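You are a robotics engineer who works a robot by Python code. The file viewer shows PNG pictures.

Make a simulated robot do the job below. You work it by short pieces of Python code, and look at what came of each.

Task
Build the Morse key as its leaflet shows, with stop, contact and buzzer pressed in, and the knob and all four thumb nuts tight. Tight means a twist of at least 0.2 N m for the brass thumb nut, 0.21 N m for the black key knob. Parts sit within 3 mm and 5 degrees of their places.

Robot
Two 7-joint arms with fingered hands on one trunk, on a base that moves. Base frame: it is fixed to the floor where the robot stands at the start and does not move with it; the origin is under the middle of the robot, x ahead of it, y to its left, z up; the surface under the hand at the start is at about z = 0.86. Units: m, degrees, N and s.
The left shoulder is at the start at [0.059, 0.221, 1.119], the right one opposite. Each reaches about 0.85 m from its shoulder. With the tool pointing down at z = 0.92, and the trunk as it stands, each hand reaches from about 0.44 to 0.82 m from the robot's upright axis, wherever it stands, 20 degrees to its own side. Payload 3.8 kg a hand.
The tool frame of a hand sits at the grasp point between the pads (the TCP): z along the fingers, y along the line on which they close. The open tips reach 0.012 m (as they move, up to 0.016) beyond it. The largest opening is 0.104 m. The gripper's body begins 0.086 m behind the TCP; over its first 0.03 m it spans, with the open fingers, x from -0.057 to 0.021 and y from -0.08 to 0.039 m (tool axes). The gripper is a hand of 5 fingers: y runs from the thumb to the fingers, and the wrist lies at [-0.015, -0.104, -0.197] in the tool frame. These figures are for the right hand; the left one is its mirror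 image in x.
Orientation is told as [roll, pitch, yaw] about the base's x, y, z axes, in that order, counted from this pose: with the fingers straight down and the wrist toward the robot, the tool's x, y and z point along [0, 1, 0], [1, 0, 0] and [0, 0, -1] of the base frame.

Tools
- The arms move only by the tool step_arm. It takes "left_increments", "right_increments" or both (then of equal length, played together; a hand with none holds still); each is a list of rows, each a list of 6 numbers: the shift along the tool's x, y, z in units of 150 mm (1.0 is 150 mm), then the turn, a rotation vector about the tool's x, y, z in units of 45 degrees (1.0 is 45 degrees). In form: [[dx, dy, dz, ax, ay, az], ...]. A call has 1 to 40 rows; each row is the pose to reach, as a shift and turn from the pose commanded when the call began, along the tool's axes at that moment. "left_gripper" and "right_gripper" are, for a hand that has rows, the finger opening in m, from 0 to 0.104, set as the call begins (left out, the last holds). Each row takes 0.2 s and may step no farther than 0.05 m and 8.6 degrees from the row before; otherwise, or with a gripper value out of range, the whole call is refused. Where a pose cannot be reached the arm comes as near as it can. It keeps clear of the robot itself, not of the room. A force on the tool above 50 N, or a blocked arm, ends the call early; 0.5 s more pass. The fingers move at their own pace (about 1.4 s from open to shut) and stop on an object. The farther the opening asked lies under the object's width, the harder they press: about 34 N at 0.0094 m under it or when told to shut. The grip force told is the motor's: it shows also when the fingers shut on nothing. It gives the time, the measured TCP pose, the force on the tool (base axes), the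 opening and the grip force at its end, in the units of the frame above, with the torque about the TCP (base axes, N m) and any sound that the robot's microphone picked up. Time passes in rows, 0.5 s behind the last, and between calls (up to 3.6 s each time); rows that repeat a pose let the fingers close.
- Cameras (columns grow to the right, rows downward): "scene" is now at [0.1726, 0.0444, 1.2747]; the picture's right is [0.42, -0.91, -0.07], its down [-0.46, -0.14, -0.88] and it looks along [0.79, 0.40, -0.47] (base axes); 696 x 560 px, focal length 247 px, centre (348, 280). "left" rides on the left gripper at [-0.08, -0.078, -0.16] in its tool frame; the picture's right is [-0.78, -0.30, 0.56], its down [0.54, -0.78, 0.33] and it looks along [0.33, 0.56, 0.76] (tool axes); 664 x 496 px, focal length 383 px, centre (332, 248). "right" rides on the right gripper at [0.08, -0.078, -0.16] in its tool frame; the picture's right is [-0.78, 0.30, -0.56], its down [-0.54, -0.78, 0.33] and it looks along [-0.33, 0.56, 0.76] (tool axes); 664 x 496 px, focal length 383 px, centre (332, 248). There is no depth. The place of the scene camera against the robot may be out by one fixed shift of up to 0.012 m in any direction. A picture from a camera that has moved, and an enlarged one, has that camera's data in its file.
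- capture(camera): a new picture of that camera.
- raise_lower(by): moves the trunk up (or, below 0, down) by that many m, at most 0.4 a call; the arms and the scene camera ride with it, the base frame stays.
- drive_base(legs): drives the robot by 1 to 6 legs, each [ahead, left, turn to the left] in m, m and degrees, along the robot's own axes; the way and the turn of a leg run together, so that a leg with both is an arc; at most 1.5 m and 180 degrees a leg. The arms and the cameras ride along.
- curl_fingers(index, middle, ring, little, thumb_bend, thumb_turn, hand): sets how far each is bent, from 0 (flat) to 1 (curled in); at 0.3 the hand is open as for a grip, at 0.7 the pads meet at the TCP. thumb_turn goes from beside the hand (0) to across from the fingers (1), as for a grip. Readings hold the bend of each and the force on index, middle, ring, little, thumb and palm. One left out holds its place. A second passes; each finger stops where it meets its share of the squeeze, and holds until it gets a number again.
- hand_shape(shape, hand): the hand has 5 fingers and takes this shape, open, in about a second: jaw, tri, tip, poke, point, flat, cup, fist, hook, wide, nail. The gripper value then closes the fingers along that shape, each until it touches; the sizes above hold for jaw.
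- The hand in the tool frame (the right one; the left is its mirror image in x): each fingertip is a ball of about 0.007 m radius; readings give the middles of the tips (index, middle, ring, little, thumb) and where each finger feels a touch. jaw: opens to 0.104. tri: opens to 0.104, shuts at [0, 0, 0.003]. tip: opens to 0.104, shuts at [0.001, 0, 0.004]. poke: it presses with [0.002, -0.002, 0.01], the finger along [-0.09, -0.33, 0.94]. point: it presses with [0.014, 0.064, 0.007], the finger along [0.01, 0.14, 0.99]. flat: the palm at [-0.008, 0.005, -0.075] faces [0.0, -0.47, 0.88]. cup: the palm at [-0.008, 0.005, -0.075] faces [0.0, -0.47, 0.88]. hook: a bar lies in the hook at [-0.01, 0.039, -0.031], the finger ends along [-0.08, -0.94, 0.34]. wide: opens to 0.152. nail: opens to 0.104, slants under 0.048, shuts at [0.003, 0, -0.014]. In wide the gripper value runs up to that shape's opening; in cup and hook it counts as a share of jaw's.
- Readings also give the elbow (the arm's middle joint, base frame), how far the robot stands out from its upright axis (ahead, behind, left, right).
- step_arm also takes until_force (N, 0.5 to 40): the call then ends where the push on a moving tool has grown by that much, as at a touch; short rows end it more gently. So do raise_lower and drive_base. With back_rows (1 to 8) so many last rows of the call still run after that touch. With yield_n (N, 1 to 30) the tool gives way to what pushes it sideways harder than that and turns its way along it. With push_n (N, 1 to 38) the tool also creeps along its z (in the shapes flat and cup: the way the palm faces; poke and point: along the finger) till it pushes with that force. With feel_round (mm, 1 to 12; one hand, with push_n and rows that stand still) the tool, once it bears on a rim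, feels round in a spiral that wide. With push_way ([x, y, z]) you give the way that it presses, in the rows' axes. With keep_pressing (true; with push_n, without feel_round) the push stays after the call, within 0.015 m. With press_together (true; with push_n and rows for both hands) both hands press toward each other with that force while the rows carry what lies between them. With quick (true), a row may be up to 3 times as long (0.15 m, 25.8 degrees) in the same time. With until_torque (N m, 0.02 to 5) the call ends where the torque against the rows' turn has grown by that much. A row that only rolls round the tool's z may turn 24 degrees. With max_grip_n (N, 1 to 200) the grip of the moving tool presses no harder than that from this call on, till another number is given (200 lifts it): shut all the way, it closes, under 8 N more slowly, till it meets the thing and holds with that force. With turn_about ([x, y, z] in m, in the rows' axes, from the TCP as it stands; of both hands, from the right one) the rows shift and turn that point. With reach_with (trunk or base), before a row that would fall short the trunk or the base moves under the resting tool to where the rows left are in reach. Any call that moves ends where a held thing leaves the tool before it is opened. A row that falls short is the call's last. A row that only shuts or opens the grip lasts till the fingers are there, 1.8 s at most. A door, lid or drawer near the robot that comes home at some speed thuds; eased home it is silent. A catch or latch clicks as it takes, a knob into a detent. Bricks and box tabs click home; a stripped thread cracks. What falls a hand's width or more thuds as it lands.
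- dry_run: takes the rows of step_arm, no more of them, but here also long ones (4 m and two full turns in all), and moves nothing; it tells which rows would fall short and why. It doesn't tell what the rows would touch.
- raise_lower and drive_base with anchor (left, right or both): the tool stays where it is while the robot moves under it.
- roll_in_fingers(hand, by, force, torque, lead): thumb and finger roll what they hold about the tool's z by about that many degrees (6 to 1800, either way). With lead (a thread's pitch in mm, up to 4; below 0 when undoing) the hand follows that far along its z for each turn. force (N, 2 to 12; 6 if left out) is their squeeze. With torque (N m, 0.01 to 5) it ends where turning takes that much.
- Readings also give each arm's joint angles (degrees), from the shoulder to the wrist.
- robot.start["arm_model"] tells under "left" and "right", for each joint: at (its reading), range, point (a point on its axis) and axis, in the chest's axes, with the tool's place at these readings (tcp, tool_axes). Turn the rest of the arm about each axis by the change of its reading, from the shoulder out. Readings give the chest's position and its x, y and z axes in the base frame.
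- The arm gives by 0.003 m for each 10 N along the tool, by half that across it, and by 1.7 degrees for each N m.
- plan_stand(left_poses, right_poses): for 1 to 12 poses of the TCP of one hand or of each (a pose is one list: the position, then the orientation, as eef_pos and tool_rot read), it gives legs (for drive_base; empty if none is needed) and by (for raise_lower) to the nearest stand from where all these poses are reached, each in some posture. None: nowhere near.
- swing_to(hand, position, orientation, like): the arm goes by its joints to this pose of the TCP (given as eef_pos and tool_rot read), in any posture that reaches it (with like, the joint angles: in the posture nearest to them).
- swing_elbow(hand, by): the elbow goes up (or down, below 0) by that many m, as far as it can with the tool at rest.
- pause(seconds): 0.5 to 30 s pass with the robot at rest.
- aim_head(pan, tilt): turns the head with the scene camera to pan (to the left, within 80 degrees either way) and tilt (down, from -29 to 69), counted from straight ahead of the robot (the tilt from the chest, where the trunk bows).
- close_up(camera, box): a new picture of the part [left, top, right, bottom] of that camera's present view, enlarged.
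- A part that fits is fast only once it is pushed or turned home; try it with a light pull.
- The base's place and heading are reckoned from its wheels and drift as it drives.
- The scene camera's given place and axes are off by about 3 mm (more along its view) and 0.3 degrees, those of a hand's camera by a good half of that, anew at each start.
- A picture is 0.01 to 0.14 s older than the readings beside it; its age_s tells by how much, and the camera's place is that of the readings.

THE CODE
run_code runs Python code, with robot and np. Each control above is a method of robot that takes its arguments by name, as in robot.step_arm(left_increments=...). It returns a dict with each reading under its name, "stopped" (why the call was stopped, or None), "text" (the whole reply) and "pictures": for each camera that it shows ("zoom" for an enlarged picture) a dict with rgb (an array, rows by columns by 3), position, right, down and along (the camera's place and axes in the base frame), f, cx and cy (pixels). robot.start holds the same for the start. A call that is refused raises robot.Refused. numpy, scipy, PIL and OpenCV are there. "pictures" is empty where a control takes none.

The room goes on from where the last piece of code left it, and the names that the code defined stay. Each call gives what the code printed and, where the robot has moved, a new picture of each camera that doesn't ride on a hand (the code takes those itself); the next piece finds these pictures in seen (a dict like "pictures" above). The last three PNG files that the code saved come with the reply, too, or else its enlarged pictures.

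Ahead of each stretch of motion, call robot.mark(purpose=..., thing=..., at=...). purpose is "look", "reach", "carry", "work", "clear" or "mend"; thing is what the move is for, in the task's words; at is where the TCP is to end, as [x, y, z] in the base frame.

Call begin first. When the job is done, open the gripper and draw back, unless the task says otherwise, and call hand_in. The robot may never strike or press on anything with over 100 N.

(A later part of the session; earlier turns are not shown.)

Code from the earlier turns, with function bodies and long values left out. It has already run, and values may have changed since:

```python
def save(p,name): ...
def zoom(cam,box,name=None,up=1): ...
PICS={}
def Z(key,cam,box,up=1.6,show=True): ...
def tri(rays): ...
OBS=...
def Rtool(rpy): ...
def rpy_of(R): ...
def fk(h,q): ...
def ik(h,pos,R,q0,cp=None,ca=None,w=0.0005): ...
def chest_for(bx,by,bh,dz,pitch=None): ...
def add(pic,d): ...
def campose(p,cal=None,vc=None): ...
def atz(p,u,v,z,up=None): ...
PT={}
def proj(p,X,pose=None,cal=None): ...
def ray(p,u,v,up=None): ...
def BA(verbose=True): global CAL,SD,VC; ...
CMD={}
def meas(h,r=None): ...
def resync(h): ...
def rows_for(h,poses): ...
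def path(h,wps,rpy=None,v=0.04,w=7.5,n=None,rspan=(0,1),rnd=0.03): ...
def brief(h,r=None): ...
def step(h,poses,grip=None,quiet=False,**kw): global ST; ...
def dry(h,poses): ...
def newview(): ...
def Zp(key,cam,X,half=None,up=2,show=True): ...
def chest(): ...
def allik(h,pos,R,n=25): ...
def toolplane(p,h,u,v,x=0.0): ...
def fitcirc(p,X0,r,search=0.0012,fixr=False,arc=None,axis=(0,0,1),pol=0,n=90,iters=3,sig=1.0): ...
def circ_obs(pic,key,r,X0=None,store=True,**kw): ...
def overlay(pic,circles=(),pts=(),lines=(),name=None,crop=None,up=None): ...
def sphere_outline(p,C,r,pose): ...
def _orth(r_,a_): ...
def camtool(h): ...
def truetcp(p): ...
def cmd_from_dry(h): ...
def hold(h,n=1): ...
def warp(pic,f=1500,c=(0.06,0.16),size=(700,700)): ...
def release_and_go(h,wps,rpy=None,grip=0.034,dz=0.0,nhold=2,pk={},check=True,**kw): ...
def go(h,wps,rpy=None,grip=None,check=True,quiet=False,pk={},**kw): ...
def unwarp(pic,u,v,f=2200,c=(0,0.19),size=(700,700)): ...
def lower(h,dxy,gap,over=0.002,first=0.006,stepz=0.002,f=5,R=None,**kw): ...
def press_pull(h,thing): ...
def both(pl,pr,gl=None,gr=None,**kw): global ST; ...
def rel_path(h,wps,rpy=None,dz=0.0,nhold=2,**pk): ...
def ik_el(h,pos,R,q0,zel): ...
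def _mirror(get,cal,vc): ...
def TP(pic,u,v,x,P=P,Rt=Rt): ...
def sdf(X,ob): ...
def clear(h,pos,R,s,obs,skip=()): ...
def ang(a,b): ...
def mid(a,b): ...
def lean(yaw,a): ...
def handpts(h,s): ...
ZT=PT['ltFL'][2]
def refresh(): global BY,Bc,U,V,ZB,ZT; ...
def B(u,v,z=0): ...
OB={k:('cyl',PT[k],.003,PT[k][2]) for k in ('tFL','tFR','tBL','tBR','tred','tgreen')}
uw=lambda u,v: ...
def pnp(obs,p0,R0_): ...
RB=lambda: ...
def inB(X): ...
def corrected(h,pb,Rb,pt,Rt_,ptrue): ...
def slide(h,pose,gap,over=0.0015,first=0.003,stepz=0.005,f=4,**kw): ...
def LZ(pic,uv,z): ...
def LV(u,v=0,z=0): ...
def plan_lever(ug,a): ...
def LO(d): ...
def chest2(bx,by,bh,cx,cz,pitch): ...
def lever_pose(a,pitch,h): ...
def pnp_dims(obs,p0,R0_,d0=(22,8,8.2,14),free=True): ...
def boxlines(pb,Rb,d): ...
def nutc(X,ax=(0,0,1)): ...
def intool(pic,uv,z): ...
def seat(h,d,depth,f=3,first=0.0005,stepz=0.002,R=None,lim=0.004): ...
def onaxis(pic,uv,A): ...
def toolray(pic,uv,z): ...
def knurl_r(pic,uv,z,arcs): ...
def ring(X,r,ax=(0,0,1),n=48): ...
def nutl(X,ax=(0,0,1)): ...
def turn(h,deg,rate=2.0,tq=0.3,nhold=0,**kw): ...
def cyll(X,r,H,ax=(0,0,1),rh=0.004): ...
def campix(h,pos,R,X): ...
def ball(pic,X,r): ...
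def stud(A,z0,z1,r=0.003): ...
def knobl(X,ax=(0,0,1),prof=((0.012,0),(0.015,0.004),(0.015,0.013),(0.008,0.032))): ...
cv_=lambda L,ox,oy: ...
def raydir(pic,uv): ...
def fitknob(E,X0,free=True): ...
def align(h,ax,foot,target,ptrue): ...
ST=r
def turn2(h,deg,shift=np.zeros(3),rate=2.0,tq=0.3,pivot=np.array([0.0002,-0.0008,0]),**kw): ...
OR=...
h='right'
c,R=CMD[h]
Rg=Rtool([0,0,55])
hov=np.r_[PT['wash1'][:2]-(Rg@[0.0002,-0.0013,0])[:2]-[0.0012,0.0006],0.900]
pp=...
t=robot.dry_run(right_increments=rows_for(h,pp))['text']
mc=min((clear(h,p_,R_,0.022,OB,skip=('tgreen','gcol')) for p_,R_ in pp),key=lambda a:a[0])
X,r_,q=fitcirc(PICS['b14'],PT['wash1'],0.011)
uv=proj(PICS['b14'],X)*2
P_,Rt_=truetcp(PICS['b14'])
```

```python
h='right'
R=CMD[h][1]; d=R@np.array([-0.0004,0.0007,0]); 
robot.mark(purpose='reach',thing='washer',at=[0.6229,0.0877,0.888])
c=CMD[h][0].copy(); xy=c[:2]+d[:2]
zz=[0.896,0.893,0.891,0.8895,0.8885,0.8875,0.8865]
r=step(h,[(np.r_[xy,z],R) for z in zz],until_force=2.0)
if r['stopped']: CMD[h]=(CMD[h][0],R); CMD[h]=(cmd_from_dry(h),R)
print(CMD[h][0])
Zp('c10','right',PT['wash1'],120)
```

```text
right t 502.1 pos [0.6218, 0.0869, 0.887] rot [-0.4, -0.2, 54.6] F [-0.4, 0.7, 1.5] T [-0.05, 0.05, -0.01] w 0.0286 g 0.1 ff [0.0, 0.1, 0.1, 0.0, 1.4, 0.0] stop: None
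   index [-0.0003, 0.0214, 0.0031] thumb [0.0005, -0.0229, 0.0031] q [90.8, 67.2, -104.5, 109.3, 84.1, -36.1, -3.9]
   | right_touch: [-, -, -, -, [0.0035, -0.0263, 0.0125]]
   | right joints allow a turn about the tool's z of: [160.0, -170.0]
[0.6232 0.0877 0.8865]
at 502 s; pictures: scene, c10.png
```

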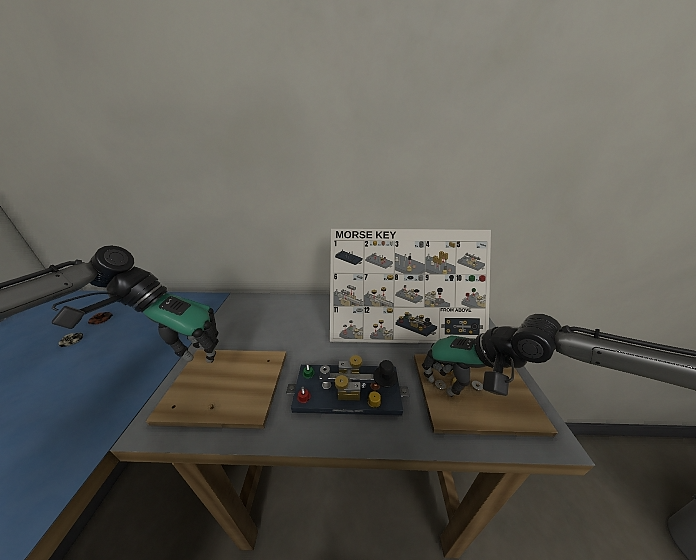

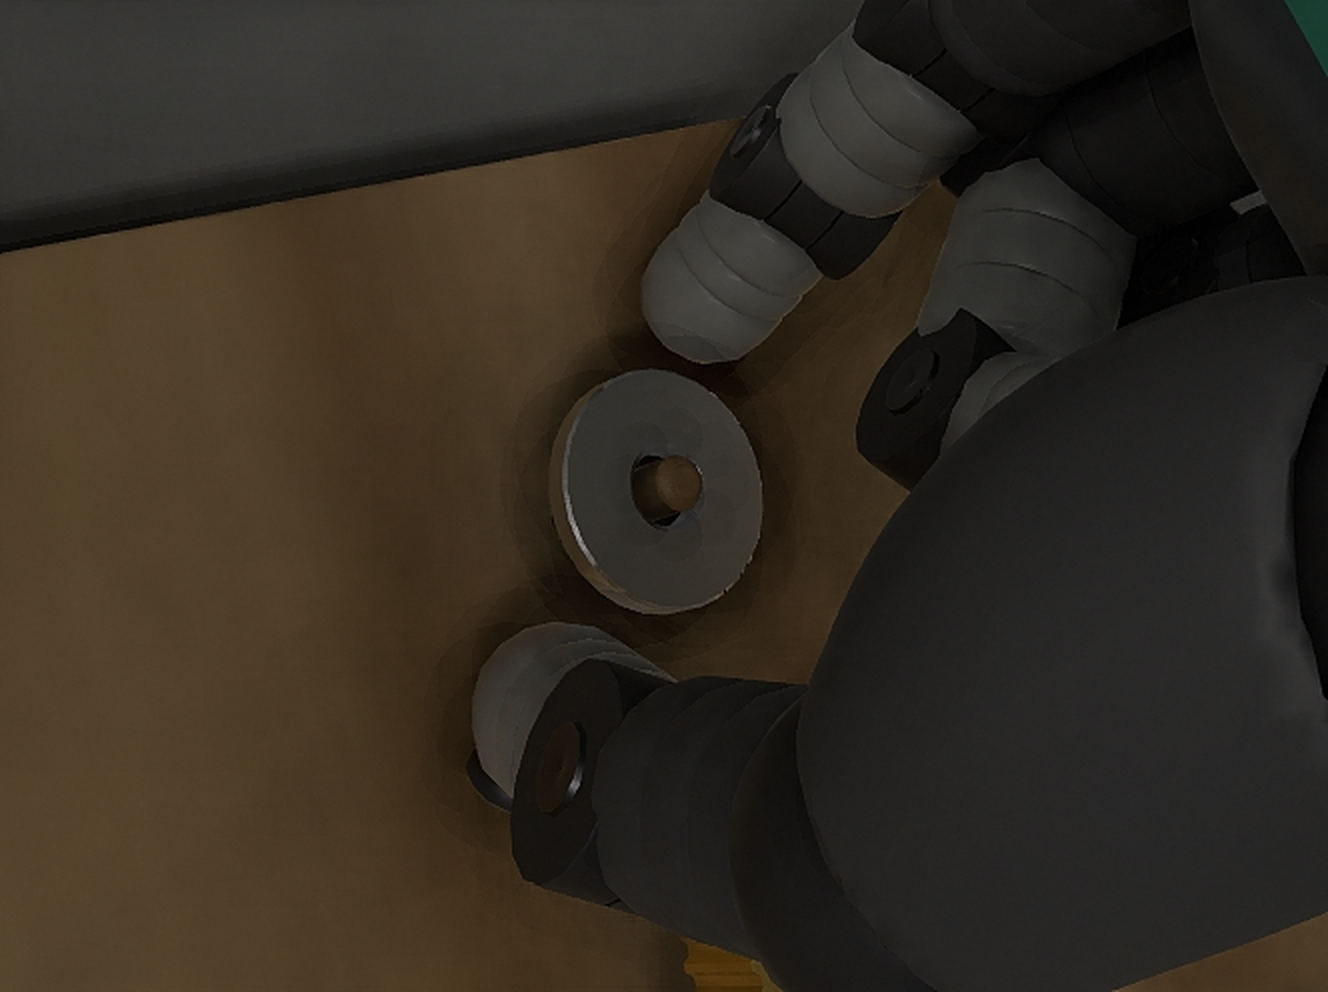

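```python
X,r_,q=fitcirc(PICS['c10'],PT['wash1'],0.011); uv=proj(PICS['c10'],X)*2
print(r_,q,intool('c10',uv,0.0023)[1])
e=intool('c10',uv,0.0023)[1]
if abs(e[0])<0.0009:
    r=step(h,hold(h),grip=0.006,max_grip_n=6)
    Zp('c11','right',PT['wash1'],120)
```

```text
0.010972420163362966 0.7666666666666667 [-0.0006 -0.001   0.0023]
right t 503.2 pos [0.6216, 0.0867, 0.8872] rot [-0.4, -0.1, 54.6] F [0.3, -0.7, 0.7] T [0.01, 0.0, -0.01] w 0.0166 g 3.3 ff [4.3, 0.0, 0.0, 0.1, 3.3, 0.1] stop: None
   index [-0.0002, 0.0158, 0.0039] thumb [-0.0002, -0.016, 0.0027] q [90.8, 67.2, -104.5, 109.3, 84.1, -36.1, -3.9]
   | left_mean force: [-0.13, -0.1, -0.04]
   | right_mean force: [-0.29, -0.05, 1.47]
   | right_touch: [[-0.0004, 0.0132, 0.0058], -, -, -, [0.0005, -0.0102, 0.0027]]
   | right joints allow a turn about the tool's z of: [160.0, -170.0]
at 503 s; pictures: scene, c11.png
```

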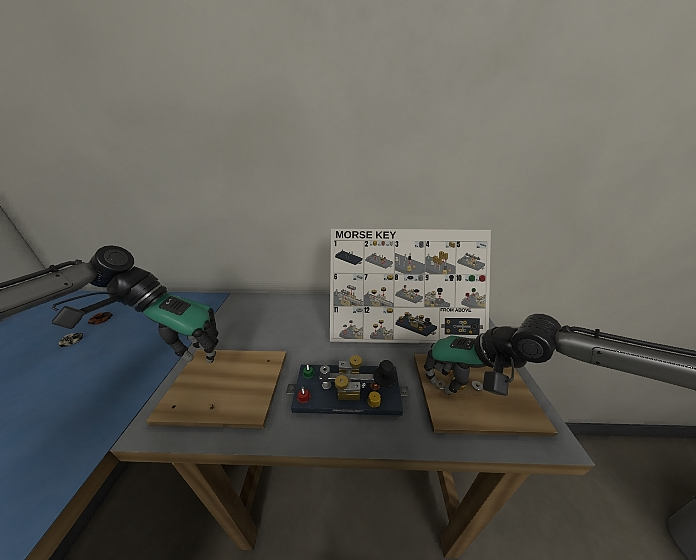

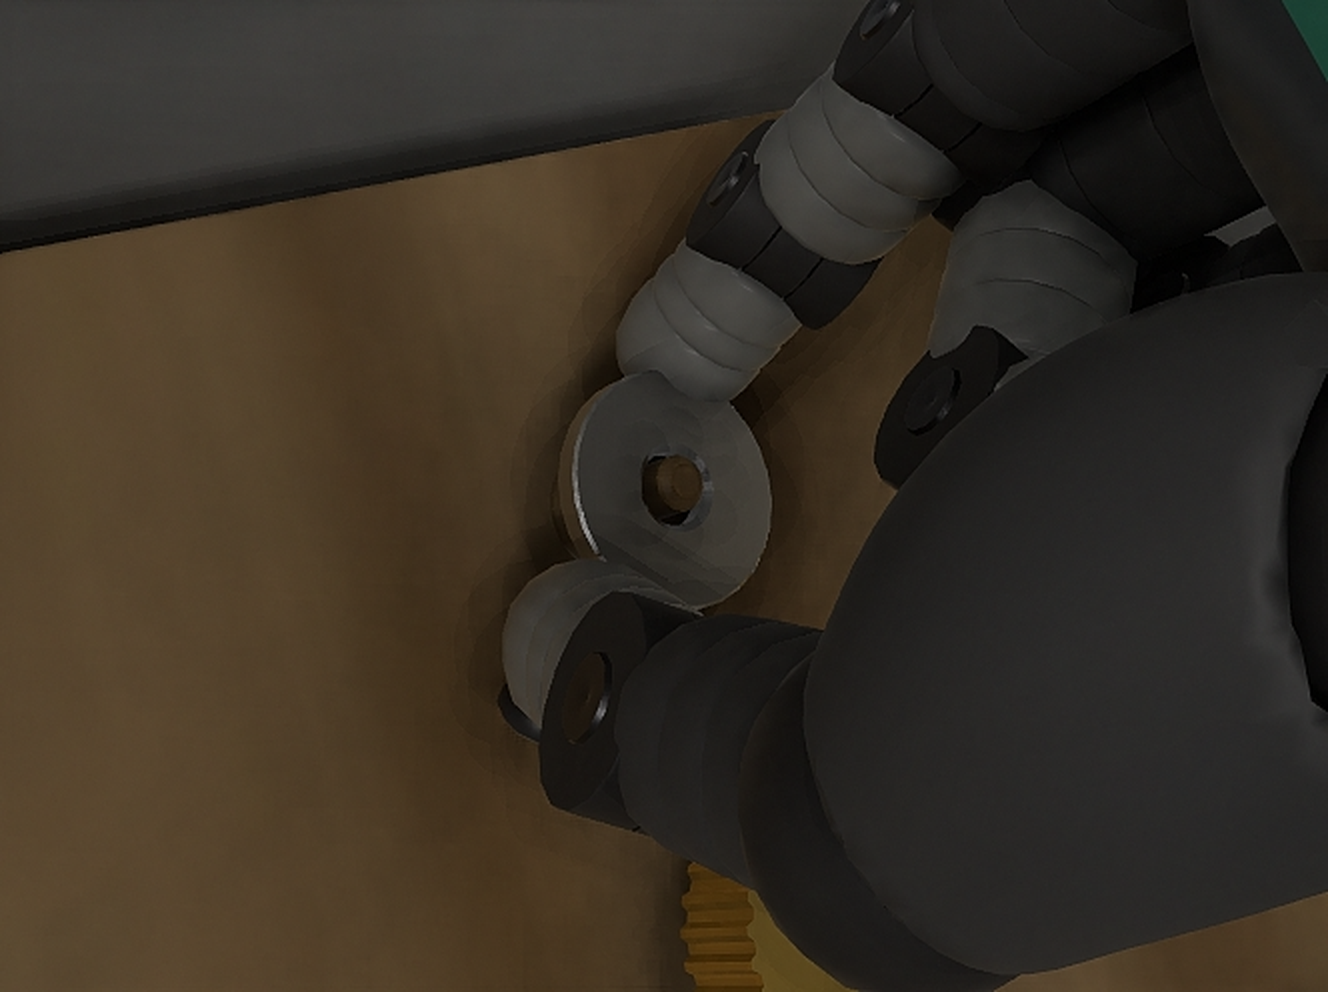

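```python
robot.mark(purpose='carry',thing='washer',at=list(map(float,PT['tred']+[0,0,0.012])))
c,R=CMD[h]
r=step(h,[(c+[0,0,z],R) for z in (0.0015,0.004,0.008,0.012)])
Zp('c12','right',PT['wash1']+[0,0,0.012],70)
Zp('c13','scene',PT['wash1']+[0,0,0.012],None)
```

```text
right t 504.3 pos [0.622, 0.0884, 0.8979] rot [-0.5, -0.1, 54.6] F [0.2, 0.2, 0.1] T [-0.02, 0.01, 0.01] w 0.0166 g 2.8 ff [3.2, 0.0, 0.0, 0.1, 3.3, 0.0] stop: None
   index [-0.0002, 0.0158, 0.0039] thumb [-0.0002, -0.016, 0.0027] q [91.7, 67.8, -103.6, 110.0, 84.9, -37.6, -3.9]
   | right_touch: [[-0.0009, 0.0113, 0.0047], -, -, -, [-0.0012, -0.0094, 0.003]]
   | right joints allow a turn about the tool's z of: [160.0, -170.0]
at 504 s; pictures: scene, c12.png, c13.png
```

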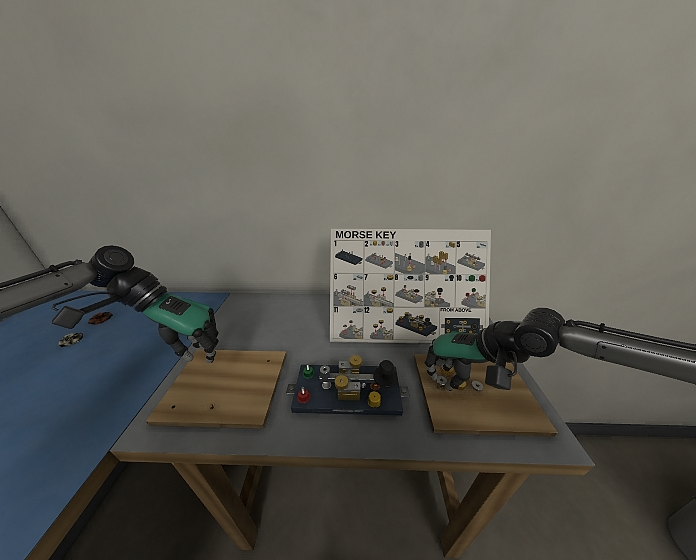

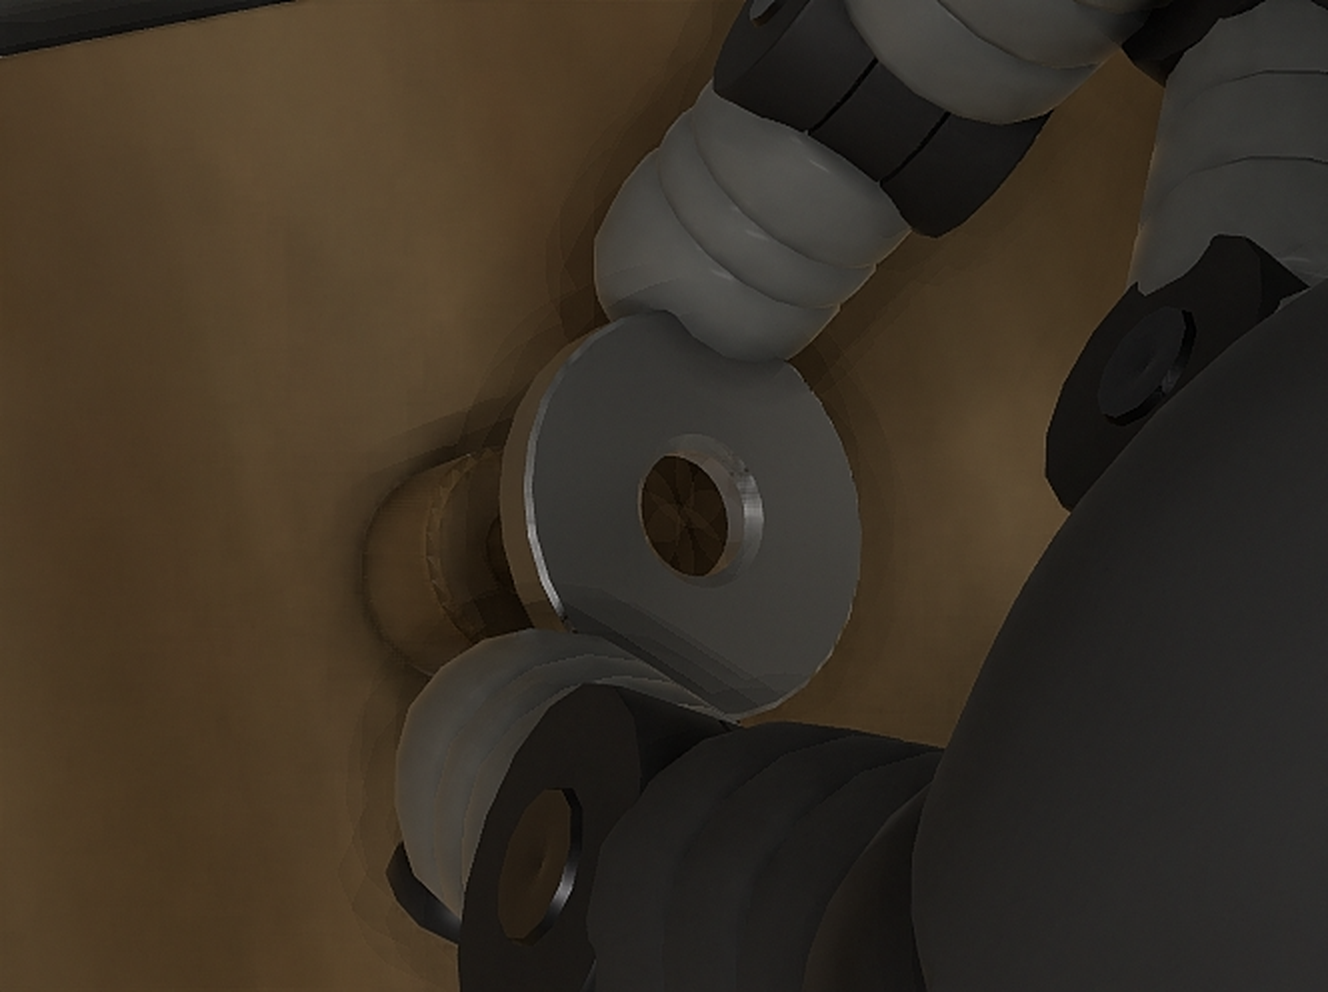

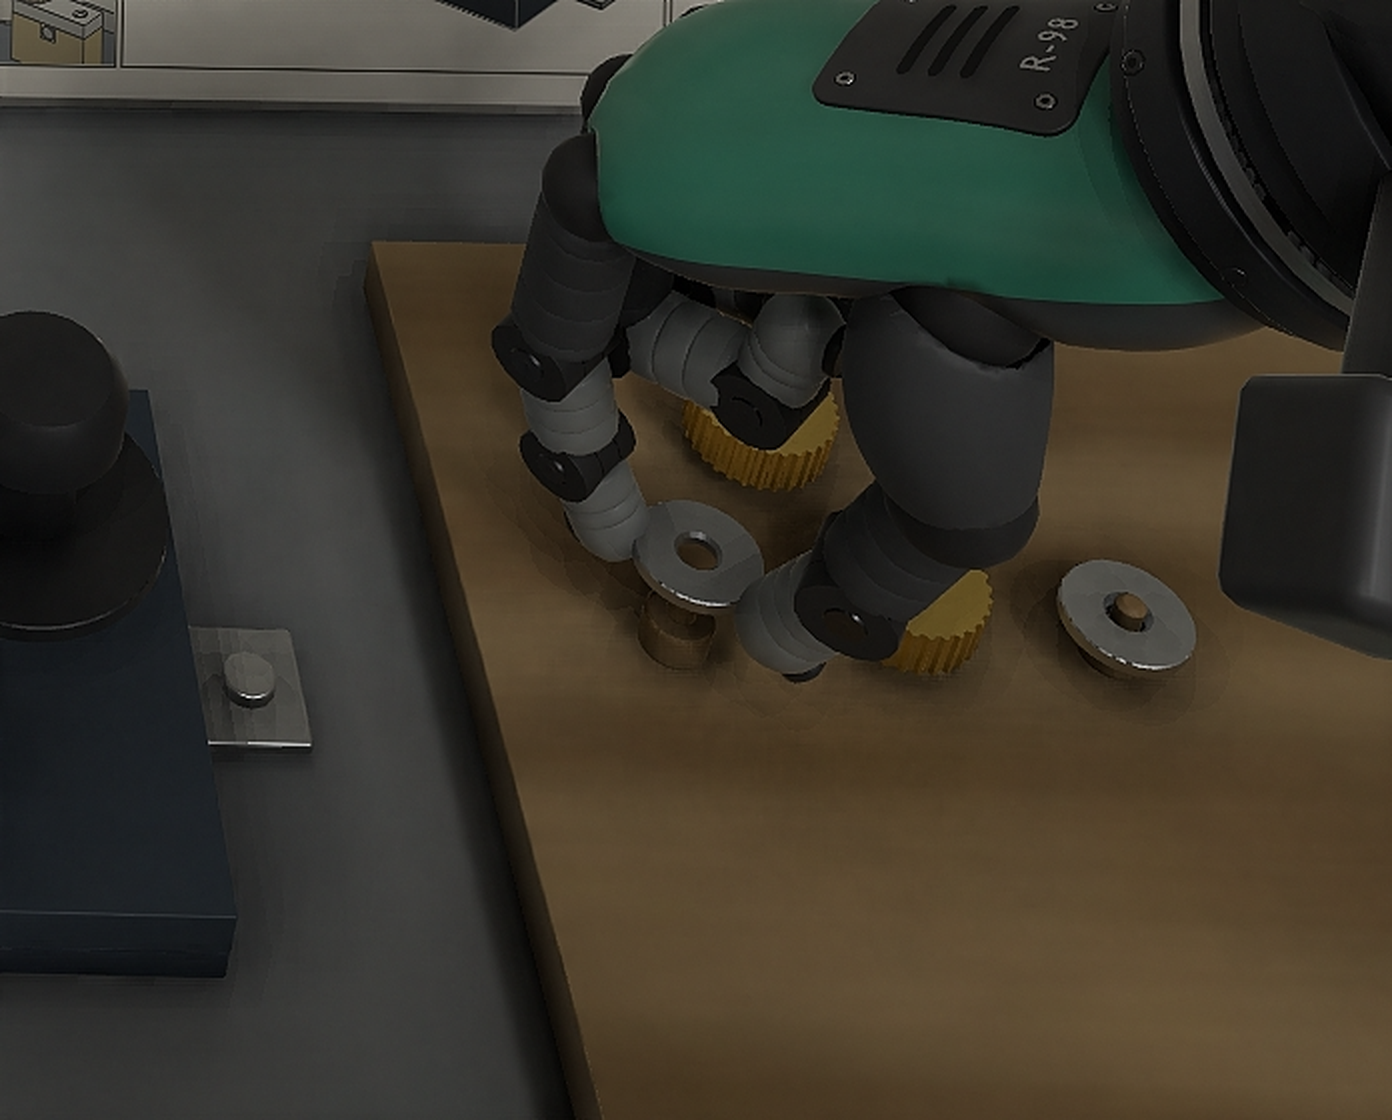

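```python
print(list(OB))
tgt=PT['tred']+np.array([-0.001,-0.0007,0.0125])
c=CMD[h][0]
wps=[[c[0],c[1],0.975],[c[0]-0.03,c[1]+0.06,0.985],[tgt[0],tgt[1],0.985],tgt]
pp=path(h,wps,[0,0,85],v=0.035,rspan=(0.1,0.8))
print(len(pp),min(clear(h,p,R_,0.017,OB) for p,R_ in pp),[clear(h,p,R_,0.017,OB) for p,R_ in pp[-6:]])
print(robot.dry_run(right_increments=rows_for(h,pp))['text'][:200])
for y in (70,75,80,85,90,95): print(y,clear(h,B(-91.9,-29,15+2.3),Rtool([0,0,y]),0.029,OB,skip=('rcol','tred','red')),clear(h,B(-91.9,-29,15+2.3),Rtool([0,0,y]),0.017,OB,skip=('rcol','tred','red')))
```

```text
['tFL', 'tFR', 'tBL', 'tBR', 'tred', 'tgreen', 'spring', 'contact', 'cpin', 'buzz', 'stop', 'blkB', 'blkF', 'lever', 'lP', 'lT', 'capF', 'capB', 'nutF', 'nutB', 'weight', 'disc', 'knob', 'rcol', 'gcol']
17 (np.float64(8.1), 'tred') [(np.float64(47.7), 'nutF'), (np.float64(44.7), 'weight'), (np.float64(30.6), 'weight'), (np.float64(18.2), 'tred'), (np.float64(10.2), 'tred'), (np.float64(8.1), 'tred')]
every row is in reach
right fingertips at the last pose, as now bent (base frame): [[0.557, 0.383, 0.915], [0.563, 0.363, 0.973], [0.58, 0.359, 0.98], [0.59, 0.357, 0.987], [0.554, 0.351, 0.916]]
70 (np.float64(7.6), 'weight') (np.float64(7.6), 'weight')
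75 (np.float64(10.5), 'weight') (np.float64(10.5), 'weight')
80 (np.float64(13.6), 'weight') (np.float64(13.6), 'weight')
85 (np.float64(14.1), 'nutF') (np.float64(16.7), 'weight')
90 (np.float64(12.2), 'nutF') (np.float64(15.6), 'weight')
95 (np.float64(11.0), 'nutF') (np.float64(12.8), 'weight')
at 504 s; pictures: scene
```

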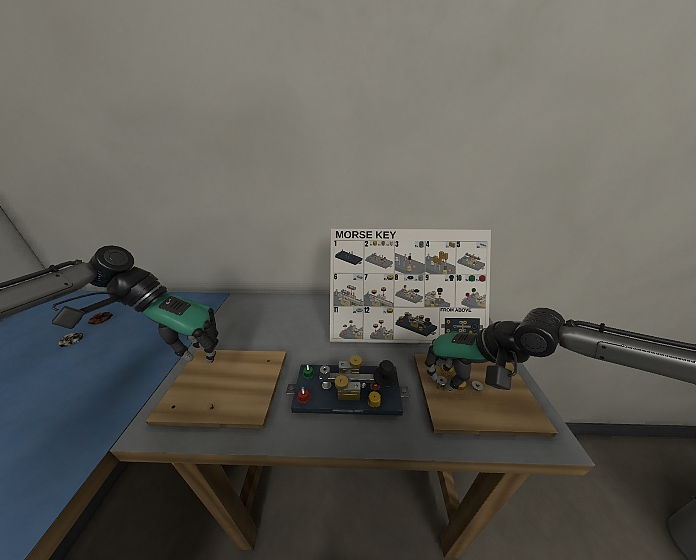

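```python
r=go(h,wps,[0,0,82],pk=dict(v=0.035,rspan=(0.1,0.8)))
Zp('c14','right',PT['tred']+[0,0,0.002],120)
Zp('c15','left',PT['tred']+[0,0,0.002],None)
Zp('c16','scene',PT['tred']+[0,0,0.002],None)
```

```text
right t 507.9 pos [0.5553, 0.3678, 0.9397] rot [0.1, -0.2, 81.8] F [-0.4, 0.1, -0.5] T [-0.04, -0.02, 0.0] w 0.0092 g 4.3 ff [0.1, 0.1, 0.2, 0.0, 0.0, 0.0] stop: stopped in row 16 (right hand): the held thing left the tool; the commanded pose is now the measured one
   index [0.0009, 0.01, 0.0031] thumb [0.0001, -0.009, 0.0021] q [94.7, 24.3, -99.7, 95.5, 90.5, -43.2, -2.6]
   | right joints allow a turn about the tool's z of: [180.0, -100.0]
   | stopped in row 16 (right hand): the held thing left the tool; the commanded pose is now the measured one
at 508 s; pictures: scene, c14.png, c15.png, c16.png
```

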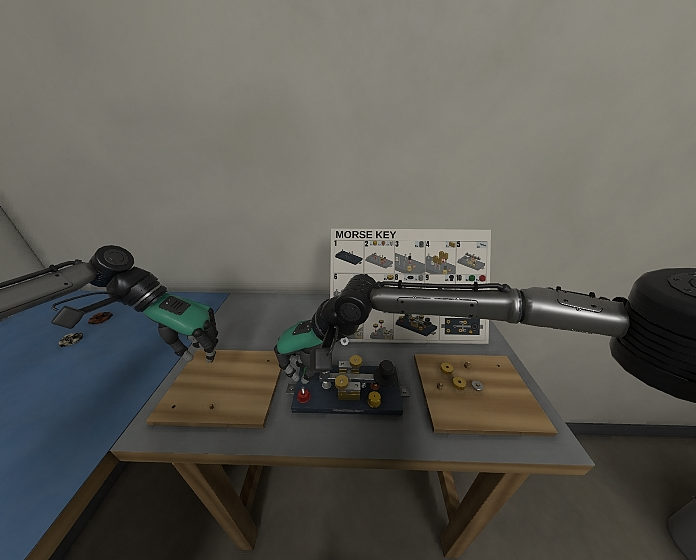

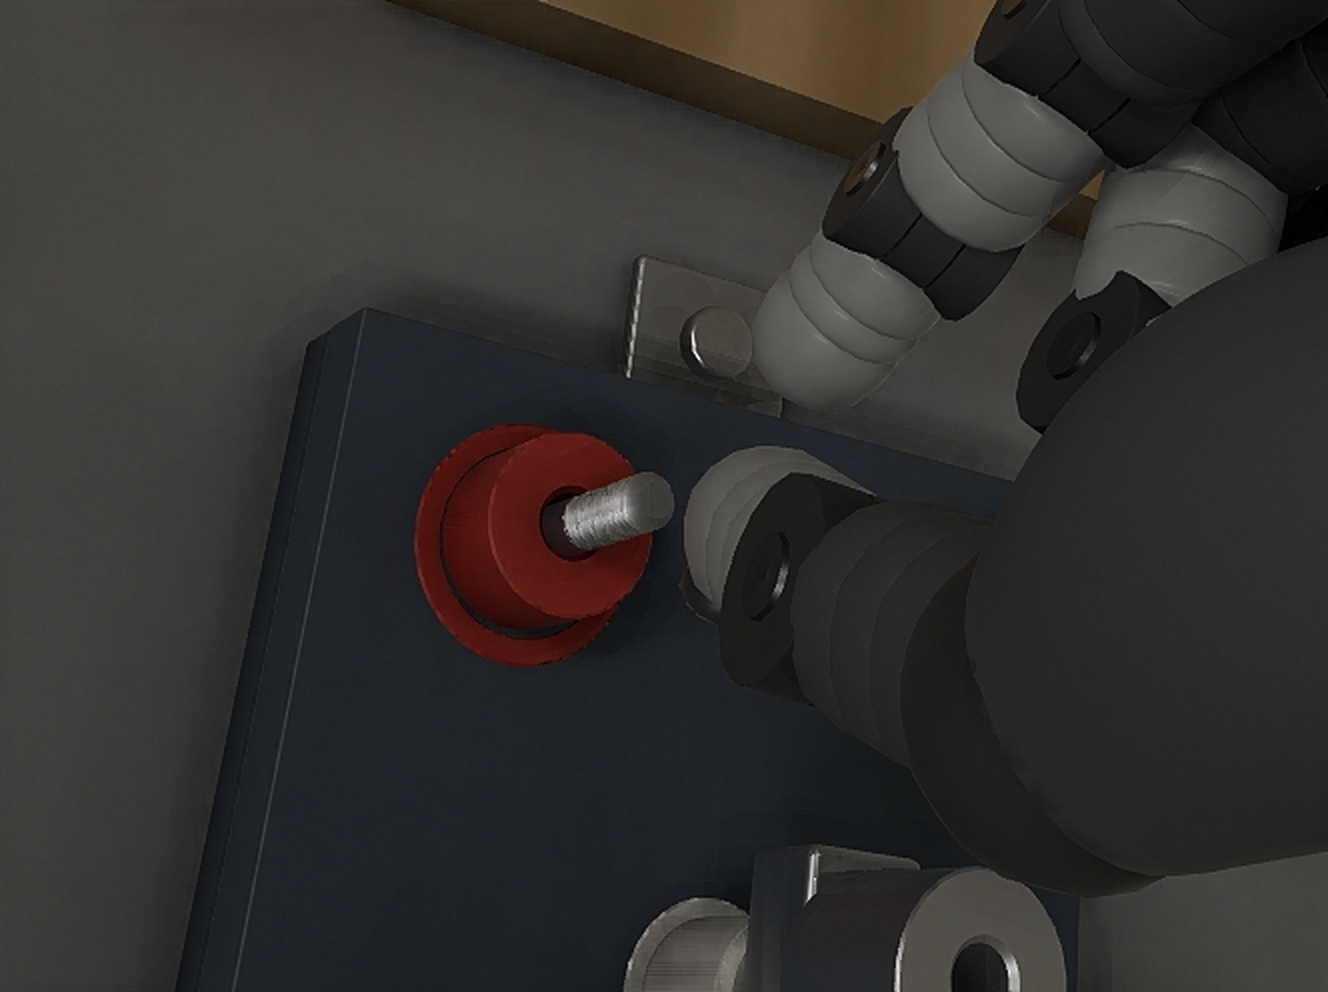

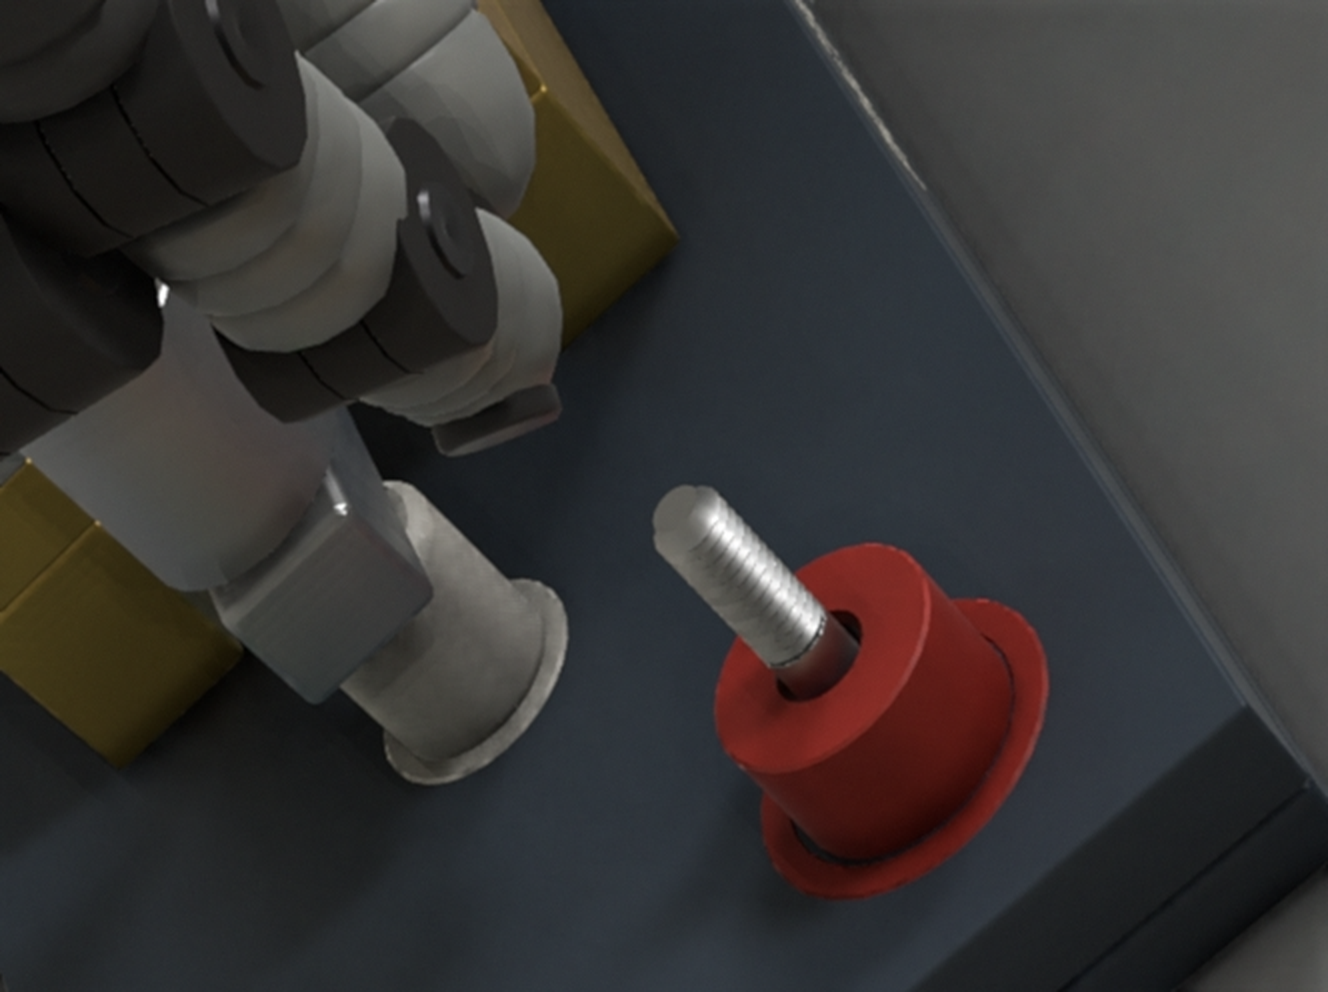

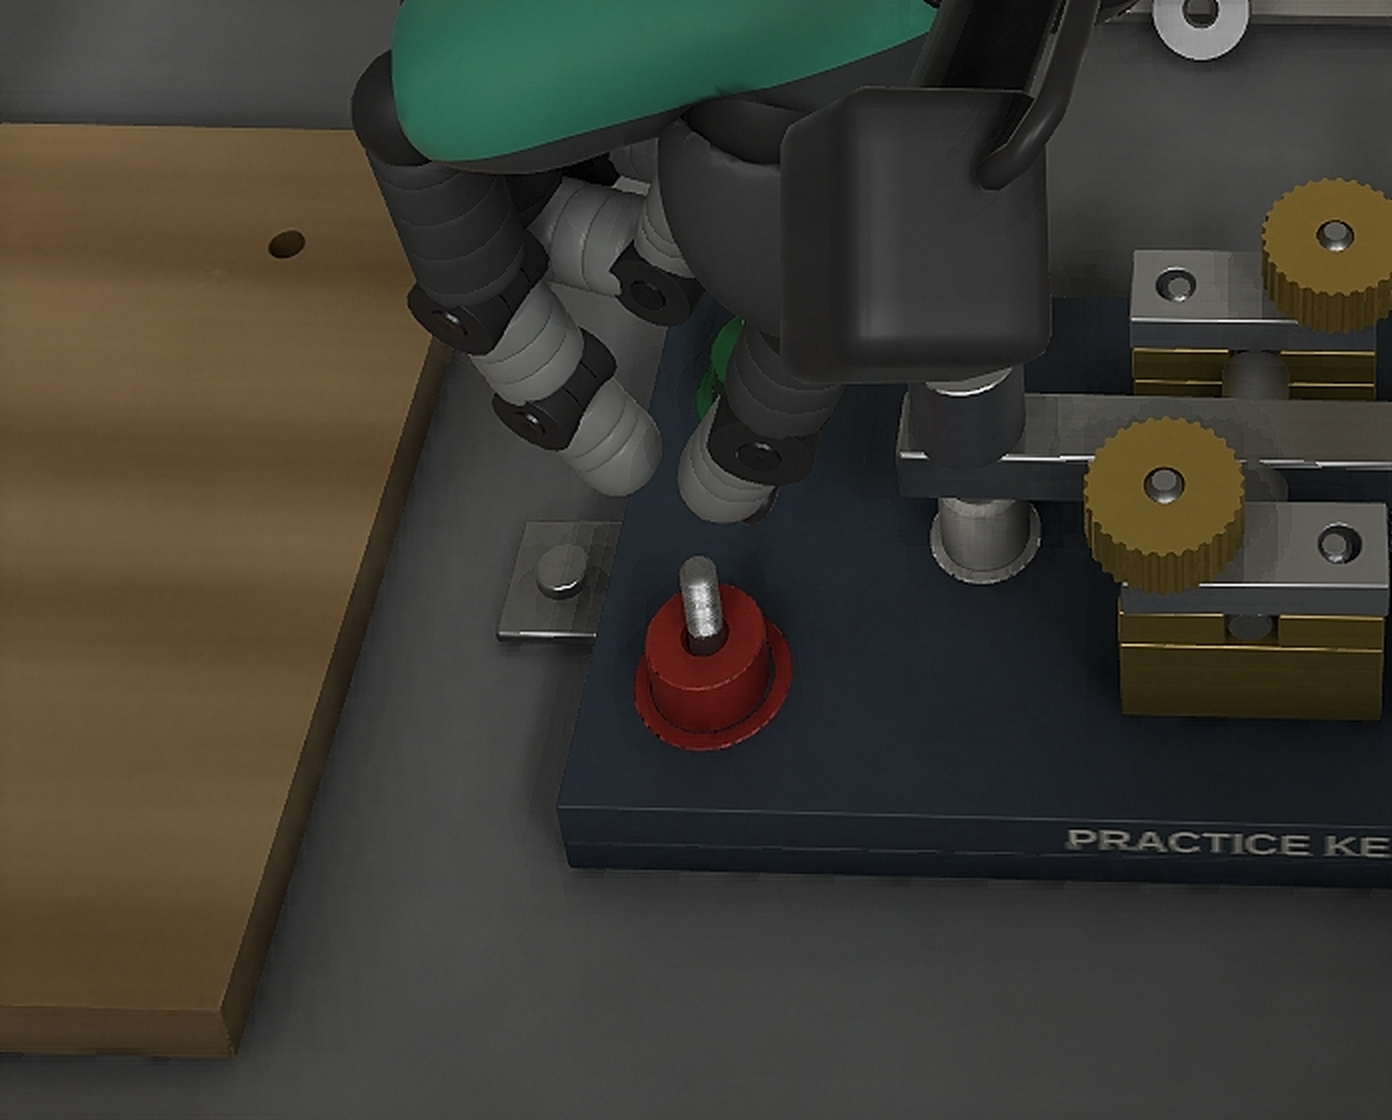

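```python
print(ST['text'])
Zp('c17','scene',[0.715,0.29,0.87],None)
Zp('c18','left',[0.715,0.29,0.87],None)
Zp('c19','scene',[0.66,0.29,0.87],150)
```

```text
t: 507.9
left_eef_pos: [0.5631, 0.5856, 0.9517]
left_tool_rot: [-0.1, 0.4, -84.8]
left_wrist_force: [-0.8, 0.0, 0.8]
left_torque: [0.0, -0.02, 0.0]
left_width: 0.0271
left_gripper_force: 0.0
left_shape: tip
left_bend: [0.58, 0.93, 0.95, 0.97, 0.6, 1.0]
left_finger forces: [0.1, 0.1, 0.1, 0.0, 0.1, 0.0]
left_fingertips: [[-0.0002, 0.0216, 0.0038], [0.009, -0.0046, -0.0467], [0.0254, -0.0066, -0.0552], [0.0358, -0.0078, -0.0619], [0.0005, -0.0228, 0.0023]]
left_joint angles: [86.5, 61.2, -86.4, 76.9, 123.5, -79.1, -82.9]
left_elbow: [0.2427, 0.7008, 1.1765]
right_eef_pos: [0.5553, 0.3678, 0.9397]
right_tool_rot: [0.1, -0.2, 81.8]
right_wrist_force: [-0.4, 0.1, -0.5]
right_torque: [-0.04, -0.02, 0.0]
right_width: 0.0092
right_gripper_force: 4.3
right_shape: tip
right_bend: [0.69, 0.94, 0.96, 0.97, 0.67, 1.0]
right_finger forces: [0.1, 0.1, 0.2, 0.0, 0.0, 0.0]
right_fingertips: [[0.0009, 0.01, 0.0031], [-0.0088, -0.0041, -0.0488], [-0.0248, -0.0068, -0.0569], [-0.0362, -0.008, -0.0633], [0.0001, -0.009, 0.0021]]
right_joint angles: [94.7, 24.3, -99.7, 95.5, 90.5, -43.2, -2.6]
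right_elbow: [0.4716, -0.0515, 1.1924]
right joints allow a turn about the tool's z of: [180.0, -100.0]
trunk travel left (down, up): [-0.274, 0.182]
robot x, y, heading: [0.1141, 0.2142, 8.7]
stands out: [0.567, 0.392, 0.523, 0.381]
chest position: [0.1074, 0.2115, 1.2025]
chest axes: [[0.9848, 0.1495, -0.088], [-0.1501, 0.9887, -0.0001], [0.087, 0.0133, 0.9961]]
head pan, tilt: [0.0, 26.0]
stopped in row 16 (right hand): the held thing left the tool; the commanded pose is now the measured one
at 508 s; pictures: c17.png, c18.png, c19.png
```

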